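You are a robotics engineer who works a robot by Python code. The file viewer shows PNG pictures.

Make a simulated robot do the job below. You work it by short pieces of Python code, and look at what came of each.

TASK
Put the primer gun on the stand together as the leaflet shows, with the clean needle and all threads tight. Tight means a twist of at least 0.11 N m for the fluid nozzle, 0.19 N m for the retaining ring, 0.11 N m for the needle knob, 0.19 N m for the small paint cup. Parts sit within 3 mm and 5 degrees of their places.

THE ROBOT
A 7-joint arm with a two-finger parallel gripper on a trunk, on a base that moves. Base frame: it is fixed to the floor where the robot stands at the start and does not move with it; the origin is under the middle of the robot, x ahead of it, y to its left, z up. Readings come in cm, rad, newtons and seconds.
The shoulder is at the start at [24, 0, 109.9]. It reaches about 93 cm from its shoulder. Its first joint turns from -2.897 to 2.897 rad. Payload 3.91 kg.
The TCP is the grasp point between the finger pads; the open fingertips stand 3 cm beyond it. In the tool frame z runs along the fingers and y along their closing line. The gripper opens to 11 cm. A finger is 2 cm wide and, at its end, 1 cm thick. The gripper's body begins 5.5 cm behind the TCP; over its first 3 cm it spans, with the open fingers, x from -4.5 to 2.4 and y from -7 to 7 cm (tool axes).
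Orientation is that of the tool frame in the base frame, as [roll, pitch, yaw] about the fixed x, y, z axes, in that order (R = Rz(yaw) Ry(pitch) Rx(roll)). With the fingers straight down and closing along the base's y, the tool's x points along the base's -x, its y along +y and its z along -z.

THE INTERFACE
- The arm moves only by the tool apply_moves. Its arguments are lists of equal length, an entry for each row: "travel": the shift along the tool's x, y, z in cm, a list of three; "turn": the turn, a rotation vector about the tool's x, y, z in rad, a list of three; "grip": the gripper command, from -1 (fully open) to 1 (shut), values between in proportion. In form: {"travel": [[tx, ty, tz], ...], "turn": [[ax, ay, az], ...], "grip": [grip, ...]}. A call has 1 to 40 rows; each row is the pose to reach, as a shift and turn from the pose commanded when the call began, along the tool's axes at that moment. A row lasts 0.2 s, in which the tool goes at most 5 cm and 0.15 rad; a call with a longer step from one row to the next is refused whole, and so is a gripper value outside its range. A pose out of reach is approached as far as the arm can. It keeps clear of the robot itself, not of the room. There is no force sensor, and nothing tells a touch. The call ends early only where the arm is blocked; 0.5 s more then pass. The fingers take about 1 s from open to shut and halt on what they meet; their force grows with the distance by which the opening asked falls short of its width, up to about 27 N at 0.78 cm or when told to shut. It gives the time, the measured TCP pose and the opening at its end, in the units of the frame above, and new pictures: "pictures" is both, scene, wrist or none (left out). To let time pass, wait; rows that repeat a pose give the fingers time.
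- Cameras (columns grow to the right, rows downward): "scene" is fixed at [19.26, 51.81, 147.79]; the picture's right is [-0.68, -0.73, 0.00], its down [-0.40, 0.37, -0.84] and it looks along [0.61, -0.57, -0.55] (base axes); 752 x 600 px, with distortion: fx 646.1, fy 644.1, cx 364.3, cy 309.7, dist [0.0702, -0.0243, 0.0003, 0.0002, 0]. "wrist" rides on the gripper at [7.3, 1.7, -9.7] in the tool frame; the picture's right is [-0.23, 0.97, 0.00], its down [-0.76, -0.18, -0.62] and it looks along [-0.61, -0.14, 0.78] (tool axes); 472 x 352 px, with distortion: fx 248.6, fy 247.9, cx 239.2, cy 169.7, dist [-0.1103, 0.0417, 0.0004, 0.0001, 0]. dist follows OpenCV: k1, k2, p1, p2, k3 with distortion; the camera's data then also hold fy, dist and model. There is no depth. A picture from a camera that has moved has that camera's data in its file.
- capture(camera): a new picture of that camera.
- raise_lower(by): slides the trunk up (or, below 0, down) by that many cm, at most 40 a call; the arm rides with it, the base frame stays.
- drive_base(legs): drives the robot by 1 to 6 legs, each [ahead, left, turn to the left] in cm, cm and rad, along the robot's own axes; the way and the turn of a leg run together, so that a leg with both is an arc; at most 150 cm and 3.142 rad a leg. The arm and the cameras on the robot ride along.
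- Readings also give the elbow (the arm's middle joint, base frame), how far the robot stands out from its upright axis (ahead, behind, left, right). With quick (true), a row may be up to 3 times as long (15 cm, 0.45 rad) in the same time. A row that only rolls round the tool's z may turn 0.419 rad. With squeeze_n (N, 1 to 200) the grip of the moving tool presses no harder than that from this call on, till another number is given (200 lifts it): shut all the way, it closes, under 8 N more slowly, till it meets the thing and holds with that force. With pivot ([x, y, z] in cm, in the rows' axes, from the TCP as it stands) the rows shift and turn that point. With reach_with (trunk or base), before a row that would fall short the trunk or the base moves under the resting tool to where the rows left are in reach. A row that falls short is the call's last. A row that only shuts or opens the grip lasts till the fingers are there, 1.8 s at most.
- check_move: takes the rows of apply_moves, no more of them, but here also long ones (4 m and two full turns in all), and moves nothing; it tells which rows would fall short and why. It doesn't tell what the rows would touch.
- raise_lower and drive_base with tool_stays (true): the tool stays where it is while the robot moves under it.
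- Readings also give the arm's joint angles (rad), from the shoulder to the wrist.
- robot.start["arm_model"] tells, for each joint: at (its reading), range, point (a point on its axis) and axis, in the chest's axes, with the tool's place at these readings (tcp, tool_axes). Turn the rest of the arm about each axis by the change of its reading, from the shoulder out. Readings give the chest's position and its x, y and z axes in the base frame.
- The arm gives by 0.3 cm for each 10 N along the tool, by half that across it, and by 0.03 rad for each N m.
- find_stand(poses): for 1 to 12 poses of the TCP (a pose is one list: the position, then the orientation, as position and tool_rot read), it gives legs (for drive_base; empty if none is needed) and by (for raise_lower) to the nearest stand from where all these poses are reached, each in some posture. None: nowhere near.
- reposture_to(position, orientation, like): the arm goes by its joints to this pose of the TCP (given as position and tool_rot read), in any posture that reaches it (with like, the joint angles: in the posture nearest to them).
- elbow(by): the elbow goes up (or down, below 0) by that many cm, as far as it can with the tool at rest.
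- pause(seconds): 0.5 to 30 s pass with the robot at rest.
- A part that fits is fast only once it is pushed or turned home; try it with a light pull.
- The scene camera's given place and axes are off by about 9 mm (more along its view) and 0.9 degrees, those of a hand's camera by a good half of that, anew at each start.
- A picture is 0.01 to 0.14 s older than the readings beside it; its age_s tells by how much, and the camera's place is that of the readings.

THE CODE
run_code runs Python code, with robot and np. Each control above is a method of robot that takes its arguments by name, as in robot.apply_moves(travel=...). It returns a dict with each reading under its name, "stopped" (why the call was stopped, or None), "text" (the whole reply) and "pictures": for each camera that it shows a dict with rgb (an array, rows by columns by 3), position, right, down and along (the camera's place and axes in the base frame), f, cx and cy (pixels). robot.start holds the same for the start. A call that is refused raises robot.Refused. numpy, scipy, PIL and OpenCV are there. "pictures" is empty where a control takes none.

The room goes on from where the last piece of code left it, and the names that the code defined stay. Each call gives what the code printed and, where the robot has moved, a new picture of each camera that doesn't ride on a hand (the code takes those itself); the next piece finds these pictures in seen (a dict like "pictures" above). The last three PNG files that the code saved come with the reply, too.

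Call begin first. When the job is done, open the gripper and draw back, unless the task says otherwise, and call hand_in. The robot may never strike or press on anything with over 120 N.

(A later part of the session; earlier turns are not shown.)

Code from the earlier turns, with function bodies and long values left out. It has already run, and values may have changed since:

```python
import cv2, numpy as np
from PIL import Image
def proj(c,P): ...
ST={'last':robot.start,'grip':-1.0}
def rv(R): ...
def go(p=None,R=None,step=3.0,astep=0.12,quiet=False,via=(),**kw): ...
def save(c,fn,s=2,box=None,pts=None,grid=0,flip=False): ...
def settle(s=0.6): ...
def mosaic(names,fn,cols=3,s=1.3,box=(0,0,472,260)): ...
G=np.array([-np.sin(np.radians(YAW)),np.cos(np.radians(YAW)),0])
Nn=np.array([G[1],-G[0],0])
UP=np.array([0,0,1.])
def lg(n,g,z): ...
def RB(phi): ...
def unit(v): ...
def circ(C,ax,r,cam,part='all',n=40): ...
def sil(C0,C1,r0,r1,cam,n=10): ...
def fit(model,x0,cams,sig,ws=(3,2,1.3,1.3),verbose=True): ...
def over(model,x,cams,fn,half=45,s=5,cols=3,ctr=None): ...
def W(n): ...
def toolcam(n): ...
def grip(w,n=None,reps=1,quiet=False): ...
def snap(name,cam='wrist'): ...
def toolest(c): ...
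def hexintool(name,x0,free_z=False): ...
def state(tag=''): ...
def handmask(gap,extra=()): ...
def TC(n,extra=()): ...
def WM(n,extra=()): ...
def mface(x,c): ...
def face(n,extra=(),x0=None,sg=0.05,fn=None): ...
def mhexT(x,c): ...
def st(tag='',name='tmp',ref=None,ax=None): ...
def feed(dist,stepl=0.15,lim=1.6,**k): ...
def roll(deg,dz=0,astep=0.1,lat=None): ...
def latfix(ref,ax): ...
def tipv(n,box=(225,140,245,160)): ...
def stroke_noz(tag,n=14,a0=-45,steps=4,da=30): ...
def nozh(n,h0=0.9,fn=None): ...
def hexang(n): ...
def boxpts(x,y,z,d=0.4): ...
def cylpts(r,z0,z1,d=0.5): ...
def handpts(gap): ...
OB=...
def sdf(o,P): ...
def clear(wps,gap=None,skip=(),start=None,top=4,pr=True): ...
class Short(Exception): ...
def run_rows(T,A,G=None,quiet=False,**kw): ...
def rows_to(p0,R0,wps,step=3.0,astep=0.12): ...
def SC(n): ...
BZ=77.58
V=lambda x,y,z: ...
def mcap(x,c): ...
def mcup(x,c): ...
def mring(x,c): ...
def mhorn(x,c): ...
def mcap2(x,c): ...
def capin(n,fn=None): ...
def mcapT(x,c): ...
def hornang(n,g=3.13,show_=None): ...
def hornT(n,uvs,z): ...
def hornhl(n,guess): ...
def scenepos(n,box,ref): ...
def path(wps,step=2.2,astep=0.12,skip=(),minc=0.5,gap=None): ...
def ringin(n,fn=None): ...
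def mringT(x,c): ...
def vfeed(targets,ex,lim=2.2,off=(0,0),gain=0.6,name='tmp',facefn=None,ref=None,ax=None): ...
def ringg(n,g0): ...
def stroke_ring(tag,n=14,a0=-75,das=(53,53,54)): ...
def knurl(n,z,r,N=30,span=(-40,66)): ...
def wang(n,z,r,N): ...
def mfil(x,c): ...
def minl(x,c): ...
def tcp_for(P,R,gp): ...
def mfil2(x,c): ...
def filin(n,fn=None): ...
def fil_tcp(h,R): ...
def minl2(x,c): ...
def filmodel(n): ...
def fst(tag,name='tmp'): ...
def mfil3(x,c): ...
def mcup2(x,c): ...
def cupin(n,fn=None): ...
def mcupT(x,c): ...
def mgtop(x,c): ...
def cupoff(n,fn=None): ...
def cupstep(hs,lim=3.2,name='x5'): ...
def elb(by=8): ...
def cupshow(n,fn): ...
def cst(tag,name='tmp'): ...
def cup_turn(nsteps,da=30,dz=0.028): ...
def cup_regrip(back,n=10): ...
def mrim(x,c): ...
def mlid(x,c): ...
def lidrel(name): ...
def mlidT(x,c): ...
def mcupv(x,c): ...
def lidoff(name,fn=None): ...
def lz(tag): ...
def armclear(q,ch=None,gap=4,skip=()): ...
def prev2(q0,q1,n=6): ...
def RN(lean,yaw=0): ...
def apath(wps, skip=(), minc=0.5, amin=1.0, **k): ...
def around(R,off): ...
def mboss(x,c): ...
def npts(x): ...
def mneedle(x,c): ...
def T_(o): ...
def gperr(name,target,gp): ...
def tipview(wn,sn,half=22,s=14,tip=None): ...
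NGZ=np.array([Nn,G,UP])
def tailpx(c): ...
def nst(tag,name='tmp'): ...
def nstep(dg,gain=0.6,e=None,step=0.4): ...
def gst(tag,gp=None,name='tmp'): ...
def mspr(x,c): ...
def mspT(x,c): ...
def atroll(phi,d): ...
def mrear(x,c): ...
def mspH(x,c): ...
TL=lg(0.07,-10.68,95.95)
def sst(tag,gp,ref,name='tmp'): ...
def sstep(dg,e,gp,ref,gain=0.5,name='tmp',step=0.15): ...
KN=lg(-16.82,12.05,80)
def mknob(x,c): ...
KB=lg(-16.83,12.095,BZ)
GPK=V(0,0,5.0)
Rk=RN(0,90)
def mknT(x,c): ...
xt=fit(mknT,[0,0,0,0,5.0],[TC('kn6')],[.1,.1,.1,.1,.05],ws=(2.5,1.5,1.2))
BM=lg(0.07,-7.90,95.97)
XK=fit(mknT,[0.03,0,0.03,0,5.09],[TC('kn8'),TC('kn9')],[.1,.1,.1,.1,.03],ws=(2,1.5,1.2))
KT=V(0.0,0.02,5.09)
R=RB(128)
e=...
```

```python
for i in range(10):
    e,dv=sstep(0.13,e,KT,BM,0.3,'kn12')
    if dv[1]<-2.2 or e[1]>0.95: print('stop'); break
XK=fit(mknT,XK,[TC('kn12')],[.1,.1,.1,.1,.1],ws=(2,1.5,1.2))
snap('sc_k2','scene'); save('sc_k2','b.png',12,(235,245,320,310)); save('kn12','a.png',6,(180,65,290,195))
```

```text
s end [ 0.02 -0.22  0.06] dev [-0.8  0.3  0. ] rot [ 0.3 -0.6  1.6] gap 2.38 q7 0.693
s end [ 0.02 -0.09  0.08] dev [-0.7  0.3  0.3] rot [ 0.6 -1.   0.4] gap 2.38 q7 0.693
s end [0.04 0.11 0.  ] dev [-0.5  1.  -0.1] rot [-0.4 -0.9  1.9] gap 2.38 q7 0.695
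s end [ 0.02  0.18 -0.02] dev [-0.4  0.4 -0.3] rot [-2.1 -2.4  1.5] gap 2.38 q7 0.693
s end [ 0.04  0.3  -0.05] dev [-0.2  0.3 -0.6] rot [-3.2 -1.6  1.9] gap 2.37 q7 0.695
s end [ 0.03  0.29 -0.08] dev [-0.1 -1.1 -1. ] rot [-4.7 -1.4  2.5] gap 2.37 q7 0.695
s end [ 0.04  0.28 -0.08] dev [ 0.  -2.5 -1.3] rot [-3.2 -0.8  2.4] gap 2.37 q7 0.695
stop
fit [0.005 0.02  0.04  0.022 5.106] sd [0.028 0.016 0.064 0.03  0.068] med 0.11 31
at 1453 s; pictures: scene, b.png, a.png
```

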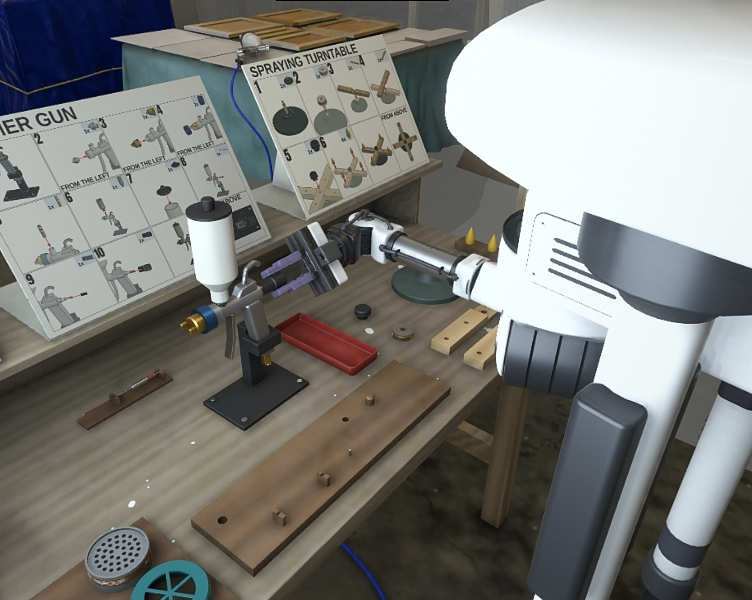

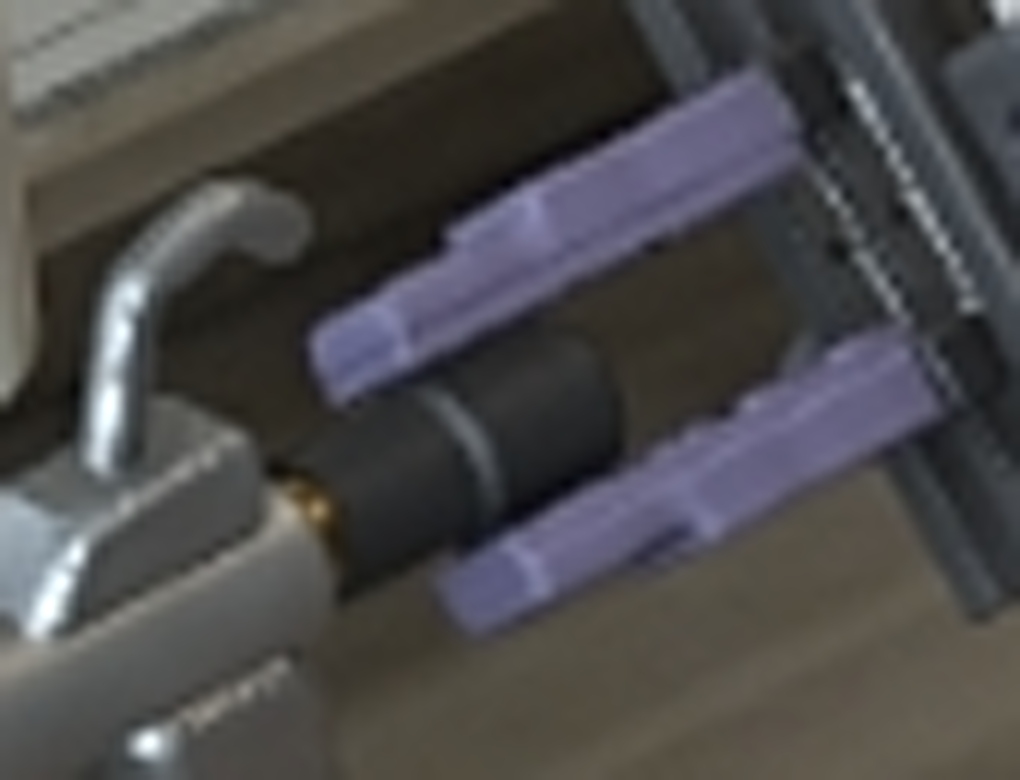

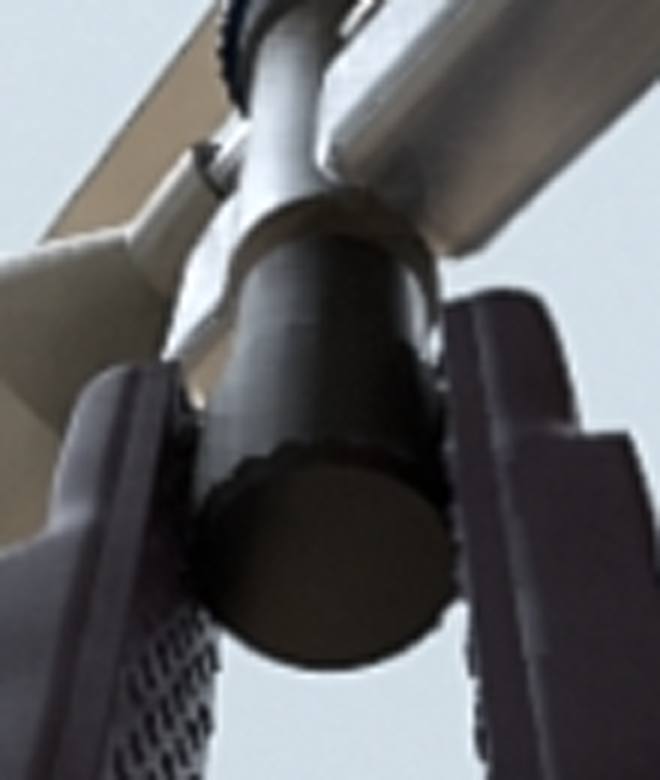

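```python
def phi(): 
    x=ST['cR'][:,0]; return np.degrees(np.arctan2(x@Nn,x@UP))%360
def kst(tag,name='tmp',vis=True):
    global XK
    c=snap(name); p,R=toolest(c); dv=NGZ@(p-ST['cp'])*10; lag=rv(ST['cR'].T@R)[2]*1e3
    if vis: XK=fit(mknT,[0,0.02,0.02,0.02,XK[4]],[TC(name)],[.12,.12,.12,.12,.06],ws=(2.5,1.5,1.2),verbose=False)
    e=NGZ@(p+R@V(0,0,5.09)-BM)
    print(f"{tag} phi {phi():.0f} hand {e.round(2)} knob-in-hand {XK.round(2)} dev {dv.round(1)} lag {lag:.1f} gap {c['gap']} q7 {c['q'][6]}"); return e,dv,lag
go(ST['cp']-G*0.05,quiet=True); TURN=0
for i in range(6):
    roll(23,dz=0.008,astep=0.07); TURN+=23; e,dv,lag=kst('cw')
    if lag<-6: break
for i in range(4):
    go(ST['cp']-G*0.11,quiet=True); settle(0.5); e,dv,lag=kst('pull')
    if dv[1]>2.0: break
```

```text
cw phi 151 hand [ 0.01  0.27 -0.05] knob-in-hand [ 0.02  0.01  0.05 -0.01  5.1 ] dev [-0.3 -2.2 -1. ] lag -5.6 gap 2.37 q7 1.037
cw phi 174 hand [0.06 0.25 0.01] knob-in-hand [ 0.01  0.01  0.05 -0.    5.11] dev [ 0.2 -2.5 -0.5] lag -6.2 gap 2.36 q7 1.367
pull phi 174 hand [0.06 0.2  0.01] knob-in-hand [0.01 0.01 0.05 0.   5.11] dev [ 0.2 -1.9 -0.5] lag -6.3 gap 2.36 q7 1.367
pull phi 174 hand [0.06 0.25 0.01] knob-in-hand [0.01 0.01 0.05 0.   5.11] dev [ 0.2 -0.3 -0.5] lag -7.1 gap 2.36 q7 1.367
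pull phi 174 hand [ 0.07  0.22 -0.01] knob-in-hand [ 0.02  0.01  0.05 -0.    5.11] dev [ 0.3  0.5 -0.6] lag -6.2 gap 2.36 q7 1.367
pull phi 174 hand [0.08 0.24 0.02] knob-in-hand [ 0.01  0.01  0.05 -0.01  5.11] dev [ 0.4  1.8 -0.5] lag -5.5 gap 2.36 q7 1.367
at 1461 s; pictures: scene
```

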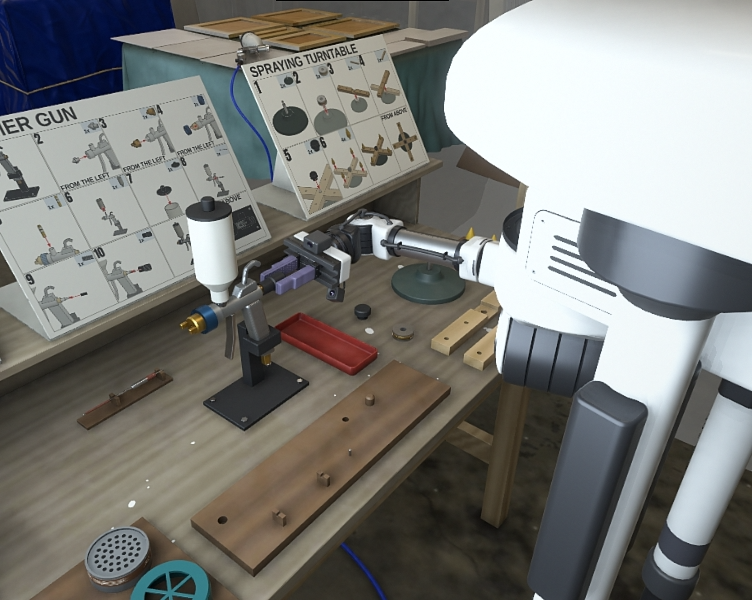

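```python
go(ST['cp']+G*0.22,quiet=True); settle(0.5); e,dv,lag=kst('neutral','kt0')
for i,a in enumerate([7,20,25,25,17]):
    roll(a,dz=a*0.00042,astep=0.07); TURN+=a; e,dv,lag=kst('cw','kt%d'%(i+1))
    if lag<-11: break
def knobcrop(n): 
    o=save(n,None,7,(200,120,270,185)); return np.clip((o/255.)**0.55*255,0,255).astype(np.uint8)
Image.fromarray(np.vstack([np.hstack([knobcrop('kt%d'%min(k,i+1)) for k in ks]) for ks in ([0,1,2],[3,4,5])])).save('a.png'); print(TURN)
```

```text
neutral phi 174 hand [ 0.06  0.21 -0.01] knob-in-hand [ 0.01  0.01  0.04 -0.    5.12] dev [ 0.2 -0.7 -0.7] lag -5.7 gap 2.36 q7 1.367
cw phi 181 hand [0.05 0.21 0.01] knob-in-hand [0.02 0.01 0.05 0.   5.12] dev [ 0.  -0.7 -0.5] lag -4.5 gap 2.36 q7 1.471
cw phi 201 hand [0.01 0.23 0.01] knob-in-hand [0.02 0.02 0.05 0.   5.12] dev [-0.3 -0.6 -0.6] lag -0.6 gap 2.36 q7 1.766
cw phi 226 hand [0.1  0.23 0.03] knob-in-hand [ 0.04  0.02  0.05 -0.    5.13] dev [ 0.4 -0.7 -0.2] lag 0.2 gap 2.36 q7 2.129
cw phi 251 hand [0.07 0.29 0.05] knob-in-hand [ 0.04  0.03  0.05 -0.    5.14] dev [ 0.2 -0.2 -0.2] lag -1.0 gap 2.34 q7 2.487
cw phi 268 hand [ 0.09  0.28 -0.05] knob-in-hand [-0.    0.12  0.04 -0.01  5.15] dev [ 0.3 -0.4 -1.1] lag -2.6 gap 2.34 q7 2.73
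140
at 1471 s; pictures: scene, a.png
```

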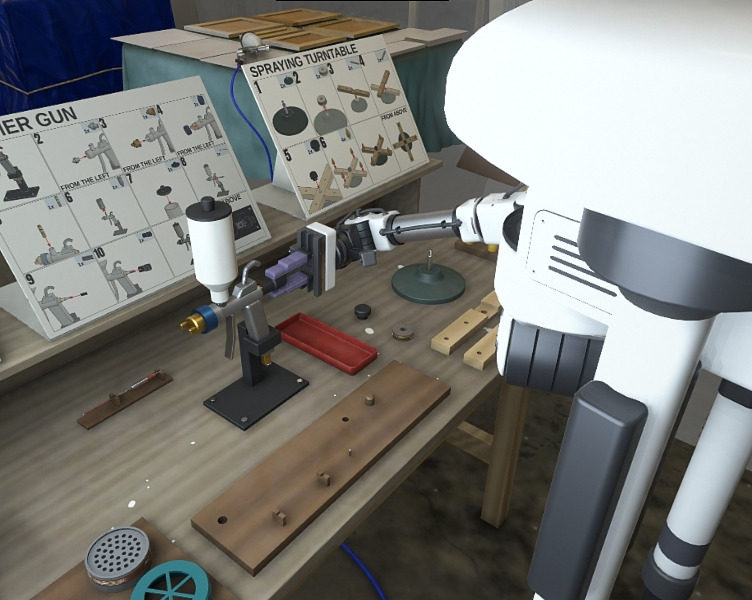

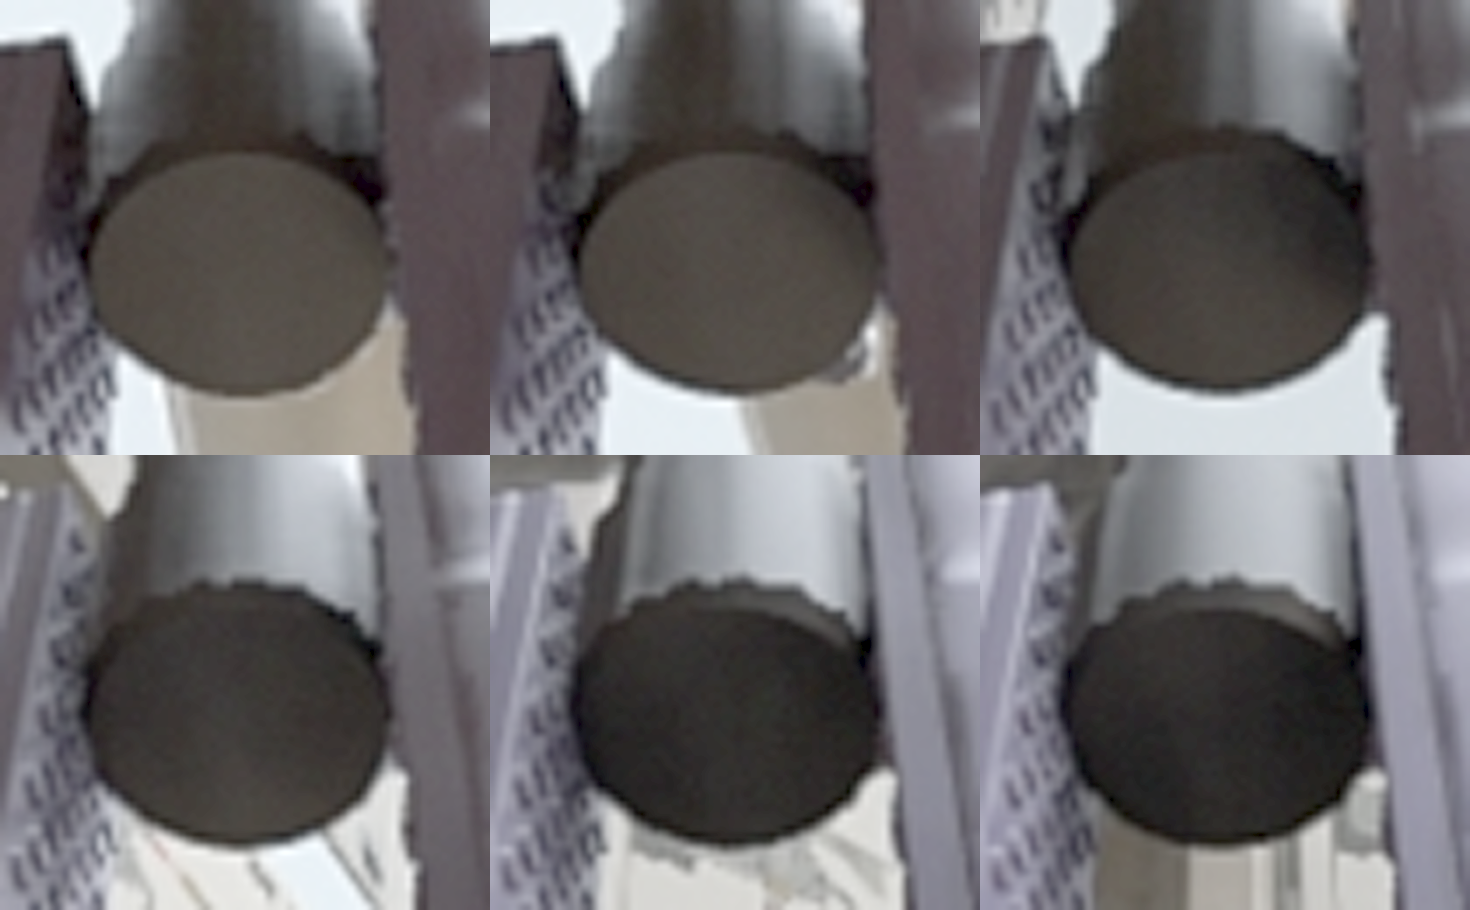

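```python
def k_regrip(to=128,n=12,quiet=False):
    grip(3.7,quiet=True); roll(to-phi()-2,astep=0.145); roll(2,astep=0.05)
    e,dv,lag=kst('open')
    d=ST['cR']@V((XK[0]+XK[2])/2*0.5,(XK[1]+XK[3])/2-0.01,0)
    tgt=-(e[0]-0.04)*Nn-(e[2]+0.02)*UP
    go(ST['cp']+0.4*d+0.4*tgt+G*0.7*(XK[4]-5.09),quiet=True); settle(0.5); XK[4]=5.09+0.3*(XK[4]-5.09)
    grip(0,n=n,quiet=True); e,dv,lag=kst('closed'); return ST['last']['finger_gap']
def k_turn(angles,G0):
    global TURN
    for a in angles:
        roll(a,dz=a*0.00045,astep=0.08); TURN+=a; e,dv,lag=kst('cw%d'%TURN,'kt')
        if lag<-10 or ST['last']['finger_gap']>G0+0.08: return True
        if abs(dv[1])>1.3: go(ST['cp']+G*dv[1]/10*0.6,quiet=True)
    return False
for s in range(3):
    G0=k_regrip(); r=k_turn([35,35,35,35],G0)
    if r: print('resist'); break
snap('sc_k3','scene'); save('sc_k3','b.png',12,(235,245,320,310))
```

```text
open phi 128 hand [-0.04  0.3   0.19] knob-in-hand [0.11 0.14 0.14 0.17 5.16] dev [-1.  -0.2  1.2] lag -2.1 gap 3.66 q7 0.695
closed phi 128 hand [-0.01  0.37 -0.02] knob-in-hand [-0.06  0.02 -0.04  0.01  5.09] dev [-0.8 -0.   0.6] lag -2.2 gap 2.39 q7 0.691
cw175 phi 163 hand [-0.02  0.4   0.02] knob-in-hand [ 0.05 -0.06  0.01  0.01  5.08] dev [-0.9  0.1  0.8] lag -0.8 gap 2.37 q7 1.218
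cw210 phi 198 hand [-0.05  0.32  0.13] knob-in-hand [0.   0.02 0.04 0.01 5.08] dev [-1.  -0.8  2.1] lag 0.7 gap 2.37 q7 1.724
cw245 phi 233 hand [-0.02  0.31  0.15] knob-in-hand [0.01 0.02 0.04 0.01 5.08] dev [-0.8 -1.   2.3] lag 4.2 gap 2.37 q7 2.232
cw280 phi 268 hand [-0.02  0.35  0.15] knob-in-hand [-0.03  0.1   0.04 -0.01  5.09] dev [-0.9 -0.8  2.3] lag -1.4 gap 2.37 q7 2.731
open phi 128 hand [ 0.11  0.41 -0.01] knob-in-hand [-0.06 -0.02 -0.04 -0.02  5.05] dev [ 0.3 -0.3  0.7] lag -1.5 gap 3.77 q7 0.691
closed phi 128 hand [ 0.14  0.37 -0.02] knob-in-hand [-0.06  0.01 -0.05 -0.    5.05] dev [ 0.9 -0.3  0.4] lag -2.1 gap 2.37 q7 0.689
cw315 phi 163 hand [ 0.03  0.47 -0.09] knob-in-hand [-0.   -0.06 -0.05  0.01  5.03] dev [-0.2  0.5 -0.4] lag 3.6 gap 2.37 q7 1.22
cw350 phi 198 hand [ 0.04  0.42 -0.01] knob-in-hand [-0.05  0.02 -0.01  0.02  5.01] dev [-0.  -0.2  0.5] lag 3.6 gap 2.36 q7 1.735
cw385 phi 233 hand [-0.04  0.44 -0.08] knob-in-hand [-0.03  0.03  0.02  0.01  5.  ] dev [-0.8 -0.1 -0.2] lag 1.8 gap 2.37 q7 2.229
cw420 phi 268 hand [-0.07  0.49 -0.06] knob-in-hand [-0.05  0.13  0.03 -0.01  5.01] dev [-1.2  0.2 -0.1] lag -0.1 gap 2.37 q7 2.73
open phi 128 hand [-0.05  0.56 -0.11] knob-in-hand [-0.05 -0.09 -0.04 -0.1   4.96] dev [-1.   0.9 -0.6] lag -1.0 gap 3.67 q7 0.691
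closed phi 128 hand [-0.05  0.41  0.05] knob-in-hand [0.03 0.02 0.07 0.02 5.07] dev [-1.6  0.3  0.2] lag -2.4 gap 2.39 q7 0.691
cw455 phi 163 hand [-0.04  0.44  0.03] knob-in-hand [ 0.04 -0.06  0.06  0.02  5.06] dev [-1.3  0.5  0.1] lag 0.5 gap 2.41 q7 1.218
cw490 phi 198 hand [-0.06  0.45 -0.  ] knob-in-hand [0.03 0.02 0.06 0.02 5.07] dev [-1.5  0.4 -0.2] lag 0.4 gap 2.4 q7 1.733
cw525 phi 233 hand [-0.    0.46  0.06] knob-in-hand [0.05 0.04 0.07 0.   5.09] dev [-1.1  0.3  0.5] lag 4.0 gap 2.36 q7 2.243
cw560 phi 268 hand [-0.03  0.45  0.  ] knob-in-hand [ 0.03  0.08  0.05 -0.01  5.11] dev [-1.3  0.1 -0.1] lag 1.2 gap 2.36 q7 2.73
at 1531 s; pictures: scene, b.png
```

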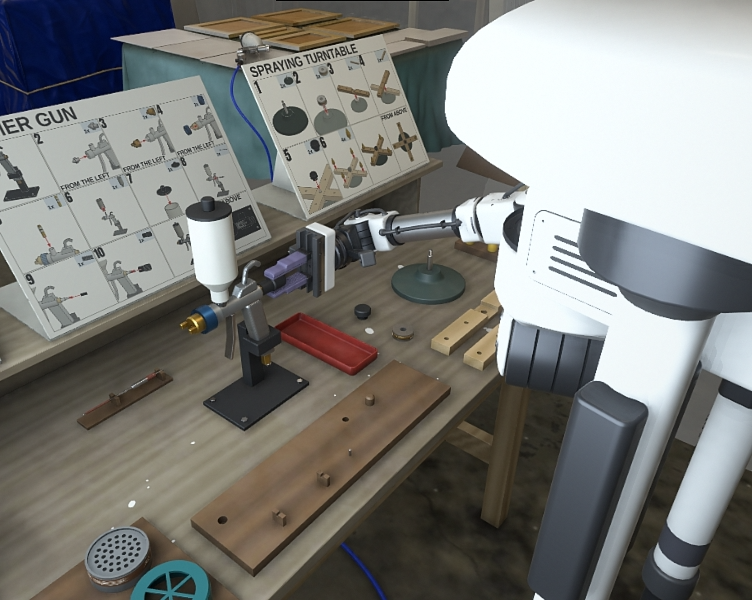

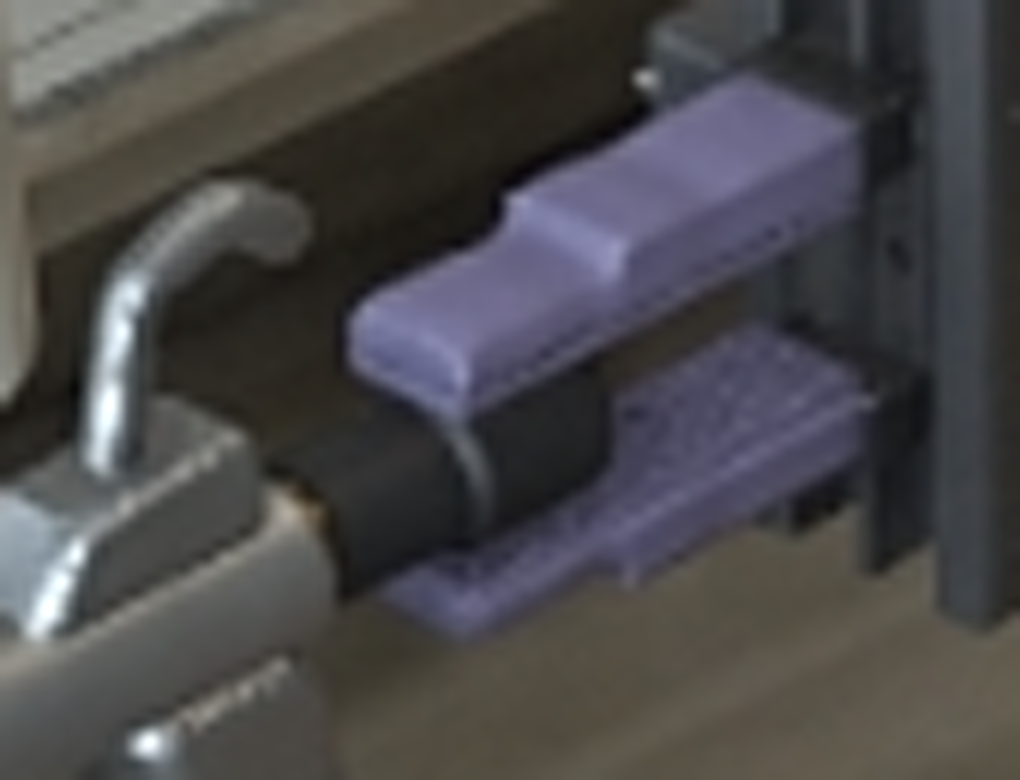

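```python
from scipy.ndimage import map_coordinates
def teeth(name,xk=None,Ns=(24,),pl=False):
    xk=XK if xk is None else xk; c=toolcam(name); g=c['rgb'].astype(float).mean(2)
    a0=np.arctan2(c['position'][1],c['position'][0]); A=a0+np.radians(np.arange(-50,50.1,0.5)); prof=[]
    for dz in np.linspace(0.05,0.55,11):
        P=np.c_[xk[2]+1.21*np.cos(A),xk[3]+1.21*np.sin(A),np.full(len(A),xk[4]-4.68+dz)]; uv=proj(c,P); prof.append(map_coordinates(g,[uv[:,1],uv[:,0]],order=3))
    s=np.mean(prof,0); s=s-np.polyval(np.polyfit(A,s,5),A); w=np.hanning(len(A)); out=[]
    for N in Ns:
        z=(s*w*np.exp(-1j*N*A)).sum()/w.sum(); out.append((N,round(abs(z),2),round(np.degrees(np.angle(z))/N,1)))
    return out
for n in ['kt3','kt4','kt5','kt']: print(n,teeth(n,[0,0,0.05,0,5.12],Ns=(16,18,20,22,24,26,28,32)))
```

```text
kt3 [(16, np.float64(1.4), np.float64(-7.1)), (18, np.float64(2.27), np.float64(-7.7)), (20, np.float64(2.42), np.float64(-8.9)), (22, np.float64(1.93), np.float64(6.1)), (24, np.float64(1.33), np.float64(3.6)), (26, np.float64(0.85), np.float64(1.7)), (28, np.float64(0.46), np.float64(0.8)), (32, np.float64(0.39), np.float64(3.0))]
kt4 [(16, np.float64(2.97), np.float64(-3.7)), (18, np.float64(2.99), np.float64(-6.3)), (20, np.float64(2.83), np.float64(-8.7)), (22, np.float64(2.41), np.float64(6.3)), (24, np.float64(1.25), np.float64(4.6)), (26, np.float64(0.36), np.float64(6.4)), (28, np.float64(0.66), np.float64(-5.9)), (32, np.float64(0.22), np.float64(2.3))]
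kt5 [(16, np.float64(2.08), np.float64(-7.3)), (18, np.float64(3.31), np.float64(-8.3)), (20, np.float64(3.58), np.float64(8.7)), (22, np.float64(2.62), np.float64(6.3)), (24, np.float64(1.23), np.float64(4.3)), (26, np.float64(0.33), np.float64(2.3)), (28, np.float64(0.08), np.float64(1.6)), (32, np.float64(0.13), np.float64(-0.1))]
kt [(16, np.float64(1.29), np.float64(-5.3)), (18, np.float64(2.67), np.float64(-7.2)), (20, np.float64(3.24), np.float64(-8.5)), (22, np.float64(2.59), np.float64(6.8)), (24, np.float64(1.4), np.float64(4.1)), (26, np.float64(0.85), np.float64(0.7)), (28, np.float64(0.89), np.float64(-1.7)), (32, np.float64(0.56), np.float64(-4.7))]
at 1531 s; pictures: none, as the robot has not moved
```

```python
def tph(name='tmp'):
    _,a,p=teeth(name,[0,0,XK[2],0.01,XK[4]],Ns=(20,))[0]; return float(a),float(p)
def k_turn(angles,G0):
    global TURN
    a0,p0=tph('tmp'); out=[(a0,p0)]; res=False
    for a in angles:
        roll(a,dz=a*0.00042,astep=0.08); TURN+=a; e,dv,lag=kst('cw%d'%TURN,'kt'); am,ph=tph('kt'); out.append((am,ph))
        if lag<-8 or ST['last']['finger_gap']>G0+0.08: res=True; break
        if abs(dv[1])>1.3: go(ST['cp']+G*dv[1]/10*0.6,quiet=True)
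    print('teeth',out); return res
for s in range(4):
    G0=k_regrip(); r=k_turn([27,27,27,27,32],G0)
    if r: print('resist'); break
snap('sc_k3','scene'); save('sc_k3','b.png',12,(235,245,320,310))
```

```text
open phi 128 hand [ 0.08  0.54 -0.03] knob-in-hand [-0.07  0.08 -0.04  0.09  5.05] dev [-0.2  1.  -0.5] lag 2.6 gap 3.77 q7 0.702
closed phi 128 hand [-0.03  0.42  0.1 ] knob-in-hand [0.06 0.01 0.08 0.   5.09] dev [-1.  0.  1.] lag 1.4 gap 2.42 q7 0.703
cw587 phi 155 hand [0.04 0.55 0.06] knob-in-hand [ 0.05  0.04  0.04 -0.04  5.1 ] dev [-0.4  1.3  0.4] lag 0.0 gap 2.42 q7 1.1
cw614 phi 182 hand [0.02 0.54 0.06] knob-in-hand [ 0.03  0.03  0.04 -0.    5.1 ] dev [-0.6  1.1  0.5] lag -3.9 gap 2.41 q7 1.497
cw641 phi 209 hand [0.03 0.55 0.07] knob-in-hand [0.02 0.02 0.03 0.   5.09] dev [-0.4  1.1  0.6] lag -1.6 gap 2.38 q7 1.892
cw668 phi 236 hand [0.01 0.54 0.05] knob-in-hand [0.03 0.04 0.03 0.   5.1 ] dev [-0.7  0.8  0.5] lag 2.7 gap 2.38 q7 2.285
cw700 phi 268 hand [0.06 0.43 0.05] knob-in-hand [-0.    0.1   0.02 -0.01  5.11] dev [-0.3 -0.4  0.4] lag -0.1 gap 2.37 q7 2.73
teeth [(0.99, -5.1), (0.43, -4.8), (0.84, -2.9), (1.43, -6.3), (2.99, -7.3), (2.16, -8.1)]
open phi 128 hand [-0.07  0.42  0.05] knob-in-hand [ 0.08 -0.01  0.12 -0.01  5.12] dev [-1.5 -0.6  0.6] lag -0.1 gap 3.8 q7 0.695
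closed phi 128 hand [-0.    0.45  0.05] knob-in-hand [ 0.01  0.02  0.02 -0.    5.1 ] dev [-1.5 -0.5  0.8] lag -0.9 gap 2.41 q7 0.695
cw727 phi 155 hand [0.03 0.47 0.01] knob-in-hand [ 0.02  0.03 -0.01 -0.05  5.09] dev [-1.1 -0.3  0.2] lag 0.6 gap 2.41 q7 1.103
cw754 phi 182 hand [0.01 0.54 0.03] knob-in-hand [ 0.01  0.01  0.   -0.    5.08] dev [-1.1  0.2  0.5] lag 3.4 gap 2.38 q7 1.506
cw781 phi 209 hand [0.01 0.48 0.07] knob-in-hand [0.01 0.02 0.02 0.01 5.07] dev [-1.  -0.5  1.1] lag -6.5 gap 2.37 q7 1.881
cw808 phi 236 hand [-0.02  0.48  0.  ] knob-in-hand [0.01 0.03 0.03 0.   5.08] dev [-1.3 -0.6  0.3] lag -3.4 gap 2.35 q7 2.274
cw840 phi 268 hand [0.03 0.54 0.06] knob-in-hand [-0.01  0.08  0.04 -0.01  5.09] dev [-0.8 -0.2  0.7] lag 1.3 gap 2.34 q7 2.738
teeth [(1.02, -3.7), (0.4, -2.9), (0.82, -2.8), (2.2, -6.0), (3.46, -6.6), (3.29, -8.4)]
open phi 128 hand [ 0.08  0.66 -0.06] knob-in-hand [-0.09 -0.02 -0.09 -0.03  4.99] dev [-0.4  1.1 -0.3] lag 1.4 gap 3.76 q7 0.698
closed phi 128 hand [0.02 0.57 0.01] knob-in-hand [-0.03  0.01 -0.02  0.02  5.05] dev [-0.7  0.8  0.2] lag 2.6 gap 2.36 q7 0.702
cw867 phi 155 hand [-0.03  0.48  0.01] knob-in-hand [ 0.01  0.03  0.02 -0.01  5.05] dev [-1.3 -0.1  0.2] lag 3.6 gap 2.35 q7 1.101
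cw894 phi 182 hand [-0.02  0.49 -0.  ] knob-in-hand [0.03 0.01 0.05 0.   5.05] dev [-1.2 -0.1 -0.1] lag 0.2 gap 2.35 q7 1.497
cw921 phi 209 hand [-0.06  0.5   0.  ] knob-in-hand [0.04 0.01 0.07 0.01 5.06] dev [-1.4 -0.2  0. ] lag 0.3 gap 2.35 q7 1.892
cw948 phi 236 hand [-0.05  0.49 -0.  ] knob-in-hand [0.04 0.03 0.07 0.   5.07] dev [-1.3 -0.4 -0.1] lag -3.8 gap 2.35 q7 2.278
cw980 phi 268 hand [0.01 0.49 0.02] knob-in-hand [ 0.02  0.09  0.06 -0.02  5.09] dev [-0.8 -0.6  0.1] lag -1.8 gap 2.35 q7 2.74
teeth [(0.67, -6.4), (0.4, 9.0), (0.42, -2.7), (0.94, -8.3), (2.99, -8.4), (4.48, -8.6)]
open phi 128 hand [-0.02  0.49  0.  ] knob-in-hand [-0.03  0.03  0.01  0.03  5.06] dev [-1.4 -0.5  0.1] lag -3.0 gap 3.66 q7 0.691
closed phi 128 hand [-0.05  0.53  0.02] knob-in-hand [-0.03 -0.   -0.01  0.01  5.07] dev [-1.8  0.   0.4] lag -3.6 gap 2.39 q7 0.691
cw1007 phi 155 hand [-0.05  0.53 -0.  ] knob-in-hand [-0.03  0.02 -0.01 -0.01  5.05] dev [-1.7 -0.1  0.2] lag 2.2 gap 2.39 q7 1.103
cw1034 phi 182 hand [-0.07  0.56 -0.03] knob-in-hand [ 0.    0.01  0.03 -0.01  5.05] dev [-1.8  0.1 -0. ] lag -3.7 gap 2.38 q7 1.499
cw1061 phi 209 hand [-0.08  0.6   0.01] knob-in-hand [0.03 0.02 0.06 0.   5.05] dev [-2.   0.4  0.3] lag 1.6 gap 2.37 q7 1.897
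cw1088 phi 236 hand [-0.04  0.53  0.05] knob-in-hand [0.03 0.05 0.05 0.   5.06] dev [-1.8 -0.4  0.5] lag -0.0 gap 2.37 q7 2.286
cw1120 phi 268 hand [-0.05  0.61  0.03] knob-in-hand [-0.02  0.1   0.05 -0.01  5.08] dev [-1.6  0.2  0.5] lag -0.9 gap 2.37 q7 2.745
teeth [(1.06, -5.7), (0.27, -6.5), (0.73, -4.1), (1.32, -8.0), (3.21, -8.3), (2.6, -8.8)]
at 1611 s; pictures: scene, b.png
```

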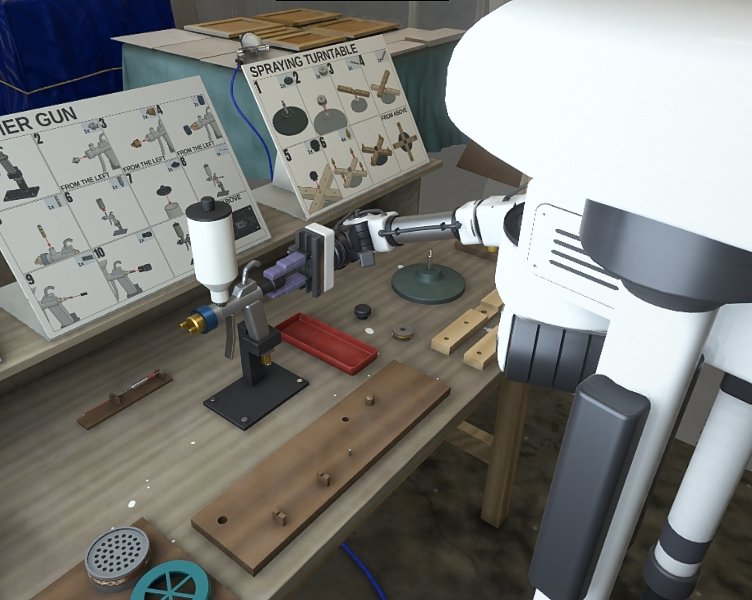

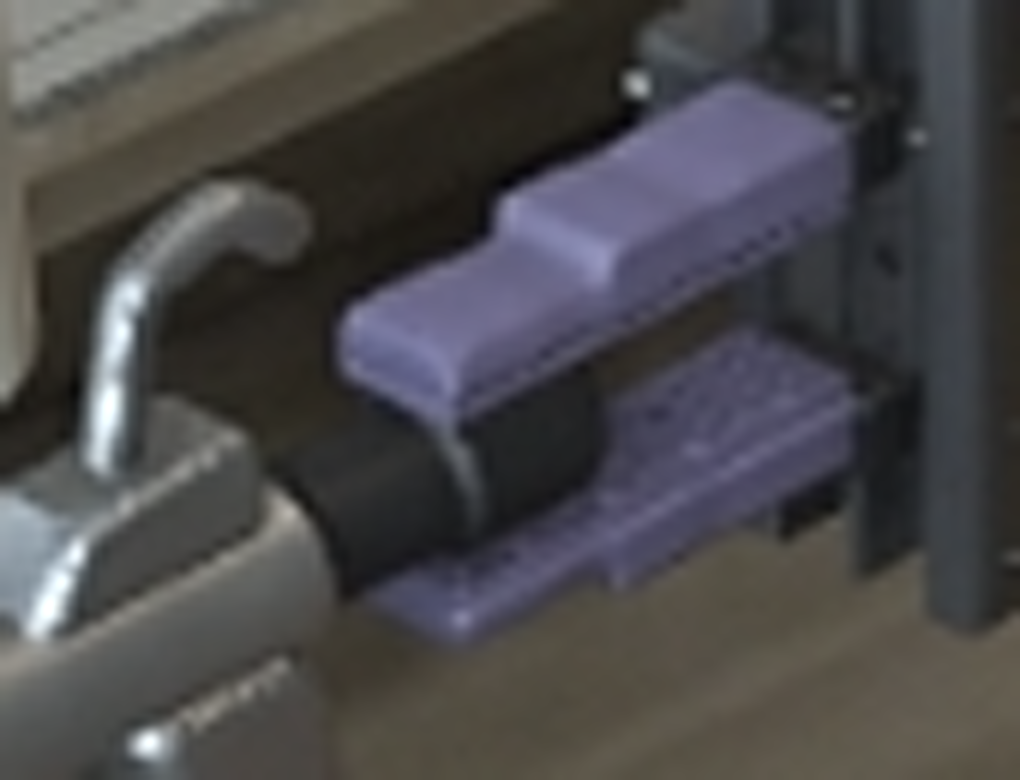

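```python
def relz():
    c0=snap('tmp'); p0,R0=toolest(c0); grip(3.7,quiet=True); c1=snap('tmp'); p1,R1=toolest(c1)
    sb=rv(R0.T@R1)[2]*1e3; print('   spring-back',round(sb,1),'mrad; q7',c0['q'][6],c1['q'][6],'shift',(NGZ@(p1-p0)*10).round(1)); return sb
for s in range(3):
    sb=relz()
    G0=k_regrip(); r=k_turn([27,27,27,27,32],G0)
    if r: print('resist'); break
snap('sc_k4','scene'); Image.fromarray(np.hstack([save(n,None,12,(235,255,300,310)) for n in ['sc_k3','sc_k4']])).save('b.png')
```

```text
spring-back 0.1 mrad; q7 2.745 2.745 shift [ 0.1 -0.2 -0.1]
open phi 128 hand [ 0.13  0.69 -0.05] knob-in-hand [-0.03  0.01  0.01  0.    5.04] dev [-0.   1.1 -0.5] lag -1.7 gap 3.66 q7 0.696
closed phi 128 hand [ 0.03  0.69 -0.03] knob-in-hand [0.02 0.01 0.03 0.01 5.07] dev [-0.5  1.4 -0.4] lag -0.8 gap 2.36 q7 0.698
cw1147 phi 155 hand [-0.02  0.7   0.01] knob-in-hand [ 0.02  0.02  0.03 -0.    5.08] dev [-0.9  1.4  0.2] lag -4.3 gap 2.4 q7 1.105
cw1174 phi 182 hand [-0.02  0.69  0.02] knob-in-hand [ 0.03  0.02  0.05 -0.    5.08] dev [-1.1  0.3  0.1] lag -5.0 gap 2.4 q7 1.492
cw1201 phi 209 hand [-0.03  0.74  0.03] knob-in-hand [0.03 0.02 0.05 0.01 5.08] dev [-1.3  0.7  0.2] lag -2.1 gap 2.37 q7 1.89
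cw1228 phi 236 hand [-0.01  0.72  0.05] knob-in-hand [ 0.05  0.04  0.06 -0.    5.09] dev [-1.   0.4  0.3] lag 1.8 gap 2.36 q7 2.283
cw1260 phi 268 hand [0.01 0.75 0.  ] knob-in-hand [ 0.01  0.09  0.05 -0.02  5.1 ] dev [-0.7  0.5 -0.2] lag -1.7 gap 2.36 q7 2.74
teeth [(0.77, -5.2), (0.23, -5.8), (0.8, -3.6), (1.46, -5.9), (2.7, -7.9), (3.98, -8.4)]
   spring-back 1.5 mrad; q7 2.74 2.74 shift [ 0.3  0.7 -0.9]
open phi 128 hand [-0.06  0.78 -0.05] knob-in-hand [-0.01 -0.05 -0.01 -0.05  5.07] dev [-1.4  0.8 -0.6] lag -4.1 gap 3.77 q7 0.695
closed phi 128 hand [-0.02  0.81  0.04] knob-in-hand [-0.02 -0.01 -0.04 -0.01  5.06] dev [-1.5  1.3 -0.1] lag -5.3 gap 2.38 q7 0.695
cw1287 phi 155 hand [-0.05  0.76  0.04] knob-in-hand [-0.01  0.01 -0.03 -0.02  5.04] dev [-1.7  0.7  0. ] lag 1.7 gap 2.38 q7 1.098
cw1314 phi 182 hand [-0.03  0.72  0.05] knob-in-hand [-0.01  0.01  0.02 -0.02  5.03] dev [-1.6  0.2  0.3] lag -2.4 gap 2.34 q7 1.496
cw1341 phi 209 hand [-0.03  0.72  0.09] knob-in-hand [ 0.04  0.    0.03 -0.    5.02] dev [-1.6  0.1  0.5] lag 1.1 gap 2.33 q7 1.894
cw1368 phi 236 hand [-0.05  0.78  0.11] knob-in-hand [ 0.02  0.03  0.04 -0.02  5.02] dev [-1.7  0.5  0.8] lag 0.1 gap 2.33 q7 2.283
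cw1400 phi 268 hand [0.09 0.77 0.01] knob-in-hand [ 0.1   0.11  0.13 -0.03  5.07] dev [-0.4  0.3 -0.1] lag -2.3 gap 2.4 q7 2.742
teeth [(1.12, -4.9), (0.35, -4.2), (0.66, -4.1), (1.47, -8.0), (3.25, -8.2), (2.18, -2.6)]
   spring-back 1.4 mrad; q7 2.742 2.742 shift [-0.3 -0.7  0.1]
open phi 128 hand [0.07 0.72 0.02] knob-in-hand [-0.05  0.07 -0.01  0.08  5.01] dev [-0.8 -0.2 -0.2] lag -1.1 gap 3.71 q7 0.702
closed phi 128 hand [-0.01  0.66 -0.  ] knob-in-hand [0.   0.02 0.06 0.01 5.07] dev [-1.3 -0.1 -0. ] lag -1.5 gap 2.46 q7 0.702
cw1427 phi 155 hand [-0.03  0.72  0.01] knob-in-hand [-0.03  0.02  0.01  0.    5.06] dev [-1.2  0.3  0.2] lag -5.2 gap 2.35 q7 1.096
cw1454 phi 182 hand [0.01 0.7  0.28] knob-in-hand [ 0.32  0.01 -0.11  0.1   5.06] dev [-0.9  0.   2.7] lag -1.7 gap 2.44 q7 1.503
cw1481 phi 209 hand [0.1  0.71 0.2 ] knob-in-hand [ 0.17  0.03  0.2  -0.    5.11] dev [-0.  0.  2.] lag -5.5 gap 2.46 q7 1.894
cw1508 phi 236 hand [-0.04  0.65  0.1 ] knob-in-hand [0.05 0.04 0.07 0.01 5.13] dev [-1.4 -0.7  1. ] lag -5.5 gap 2.42 q7 2.281
cw1540 phi 268 hand [0.09 0.66 0.1 ] knob-in-hand [ 0.08  0.08  0.1  -0.03  5.16] dev [-0.3 -0.7  1. ] lag -1.6 gap 2.38 q7 2.745
teeth [(0.89, -1.3), (0.27, -8.8), (0.08, -0.8), (1.65, 3.9), (2.65, -5.7), (2.87, -8.1)]
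at 1675 s; pictures: scene, b.png
```

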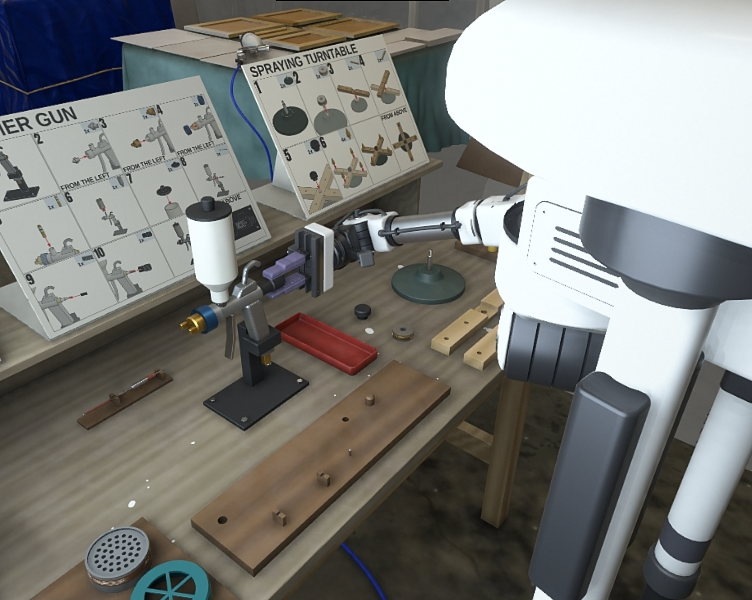

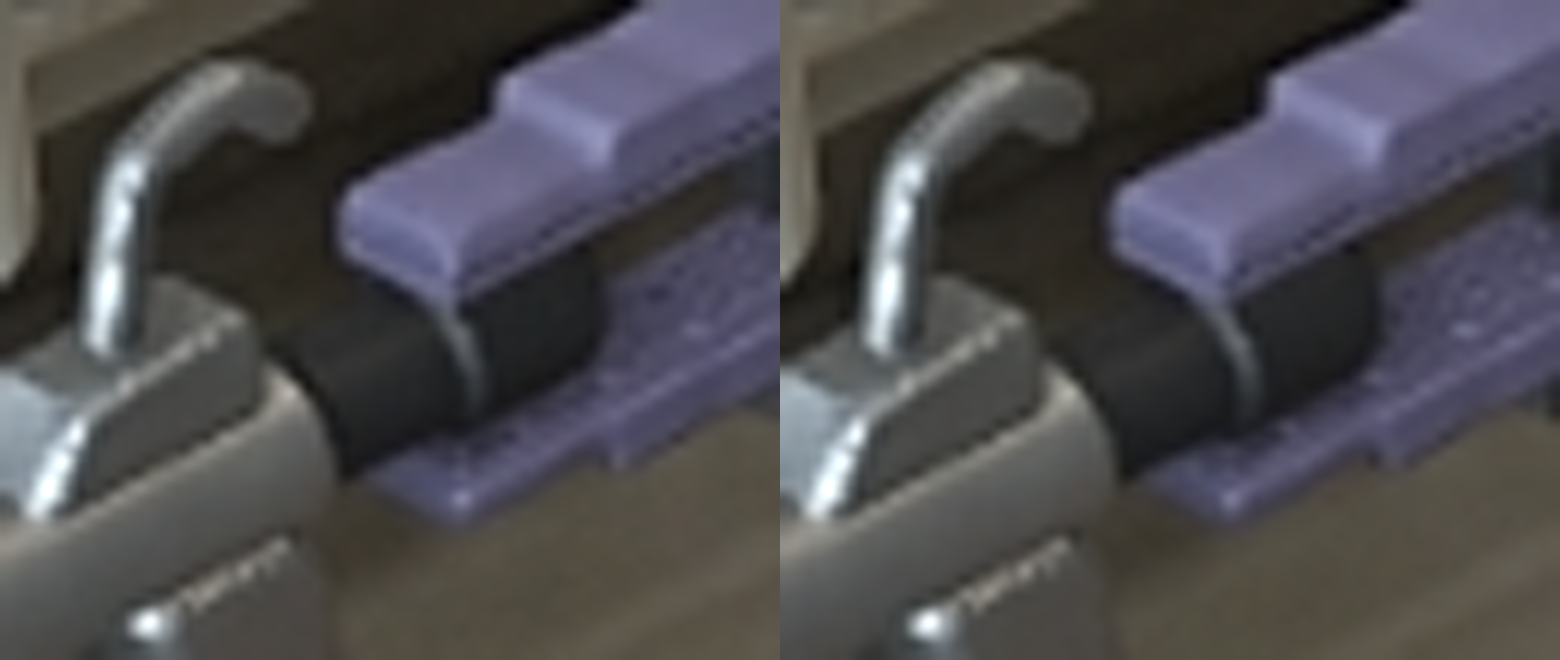

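```python
sb=relz()
G0=k_regrip(to=225,n=22)
for a in [2,2,2,2,2,2]:
    roll(a,astep=0.02); e,dv,lag=kst('tight','kt'); print('    teeth',tph('kt'))
    if lag<-11 or ST['last']['finger_gap']>G0+0.07: break
sb=relz()
```

```text
spring-back -0.2 mrad; q7 2.745 2.745 shift [-0.3  0.8 -0.2]
open phi 225 hand [0.08 0.75 0.09] knob-in-hand [0.08 0.14 0.09 0.13 5.07] dev [-0.3  0.2  0.8] lag -0.5 gap 3.76 q7 2.131
closed phi 225 hand [-0.06  0.69  0.02] knob-in-hand [0.05 0.01 0.07 0.   5.09] dev [-1.  -0.3  0.2] lag 0.1 gap 2.37 q7 2.131
tight phi 227 hand [-0.06  0.7   0.11] knob-in-hand [0.02 0.01 0.04 0.01 5.1 ] dev [-1.  -0.2  1.2] lag -2.0 gap 2.36 q7 2.159
    teeth (1.57, 5.4)
tight phi 229 hand [-0.1   0.69  0.06] knob-in-hand [ 0.01  0.03  0.06 -0.    5.1 ] dev [-1.3 -0.3  0.9] lag -3.5 gap 2.35 q7 2.187
    teeth (2.55, 7.0)
tight phi 231 hand [-0.08  0.71  0.04] knob-in-hand [ 0.03  0.02  0.05 -0.02  5.11] dev [-1.1 -0.1  0.5] lag -5.0 gap 2.33 q7 2.213
    teeth (2.59, 8.4)
tight phi 233 hand [-0.09  0.68  0.07] knob-in-hand [ 0.    0.02  0.03 -0.    5.1 ] dev [-1.3 -0.4  0.8] lag -10.3 gap 2.36 q7 2.238
    teeth (3.11, -8.4)
tight phi 235 hand [-0.09  0.61  0.05] knob-in-hand [-0.03  0.05 -0.01  0.    5.09] dev [-1.5 -1.1  0.6] lag -10.2 gap 2.34 q7 2.267
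    teeth (2.27, -7.2)
tight phi 237 hand [-0.18  0.7   0.02] knob-in-hand [-0.04  0.01 -0.03  0.01  5.07] dev [-2.2 -0.2  0.3] lag -10.4 gap 2.37 q7 2.295
    teeth (2.48, -5.6)
   spring-back 12.0 mrad; q7 2.295 2.306 shift [0.1 0.2 0.1]
at 1691 s; pictures: scene
```

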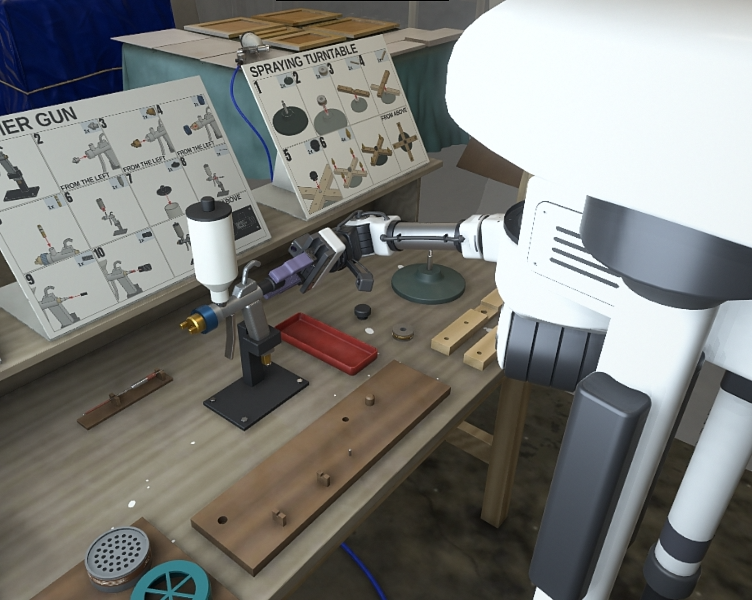

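```python
go(ST['cp']-G*4.5,step=0.6,quiet=True); settle(0.5); snap('fin1')
OB['tail']=('b',(-1.2,1.35),(-12.0,-7.0),(94.7,97.25))
apath([(ST['cp']-G*2+UP*1,RB(200)),(lg(-6,-19,99),RN(60,-10)),(lg(-10,-13,101),RN(45,-35))]); grip(8,quiet=True); settle(0.6); snap('fin2')
snap('sc_f','scene')
mosaic(['fin1','fin2'],'a.png',2,2)
Image.fromarray(np.hstack([save('S0',None,1.3),save('sc_f',None,1.3)])).save('b.png')
save('sc_f','c.png',6,(160,180,320,350))
```

```text
arm (5.7, 'fore-shelf') q end [ 1.6   1.87 -1.68  2.19 -0.77  0.7   2.23]
clearance [('fing-tail', 2.17), ('body-shelf', 3.93), ('fing-stand', 4.65), ('body-leaf', 5.56)]
at [81.67, -1.3, 100.98] q [1.6, 1.894, -1.693, 2.197, -0.747, 0.686, 2.213] elbow [43.52, -29.4, 125.05]
at 1701 s; pictures: scene, a.png, b.png, c.png
```

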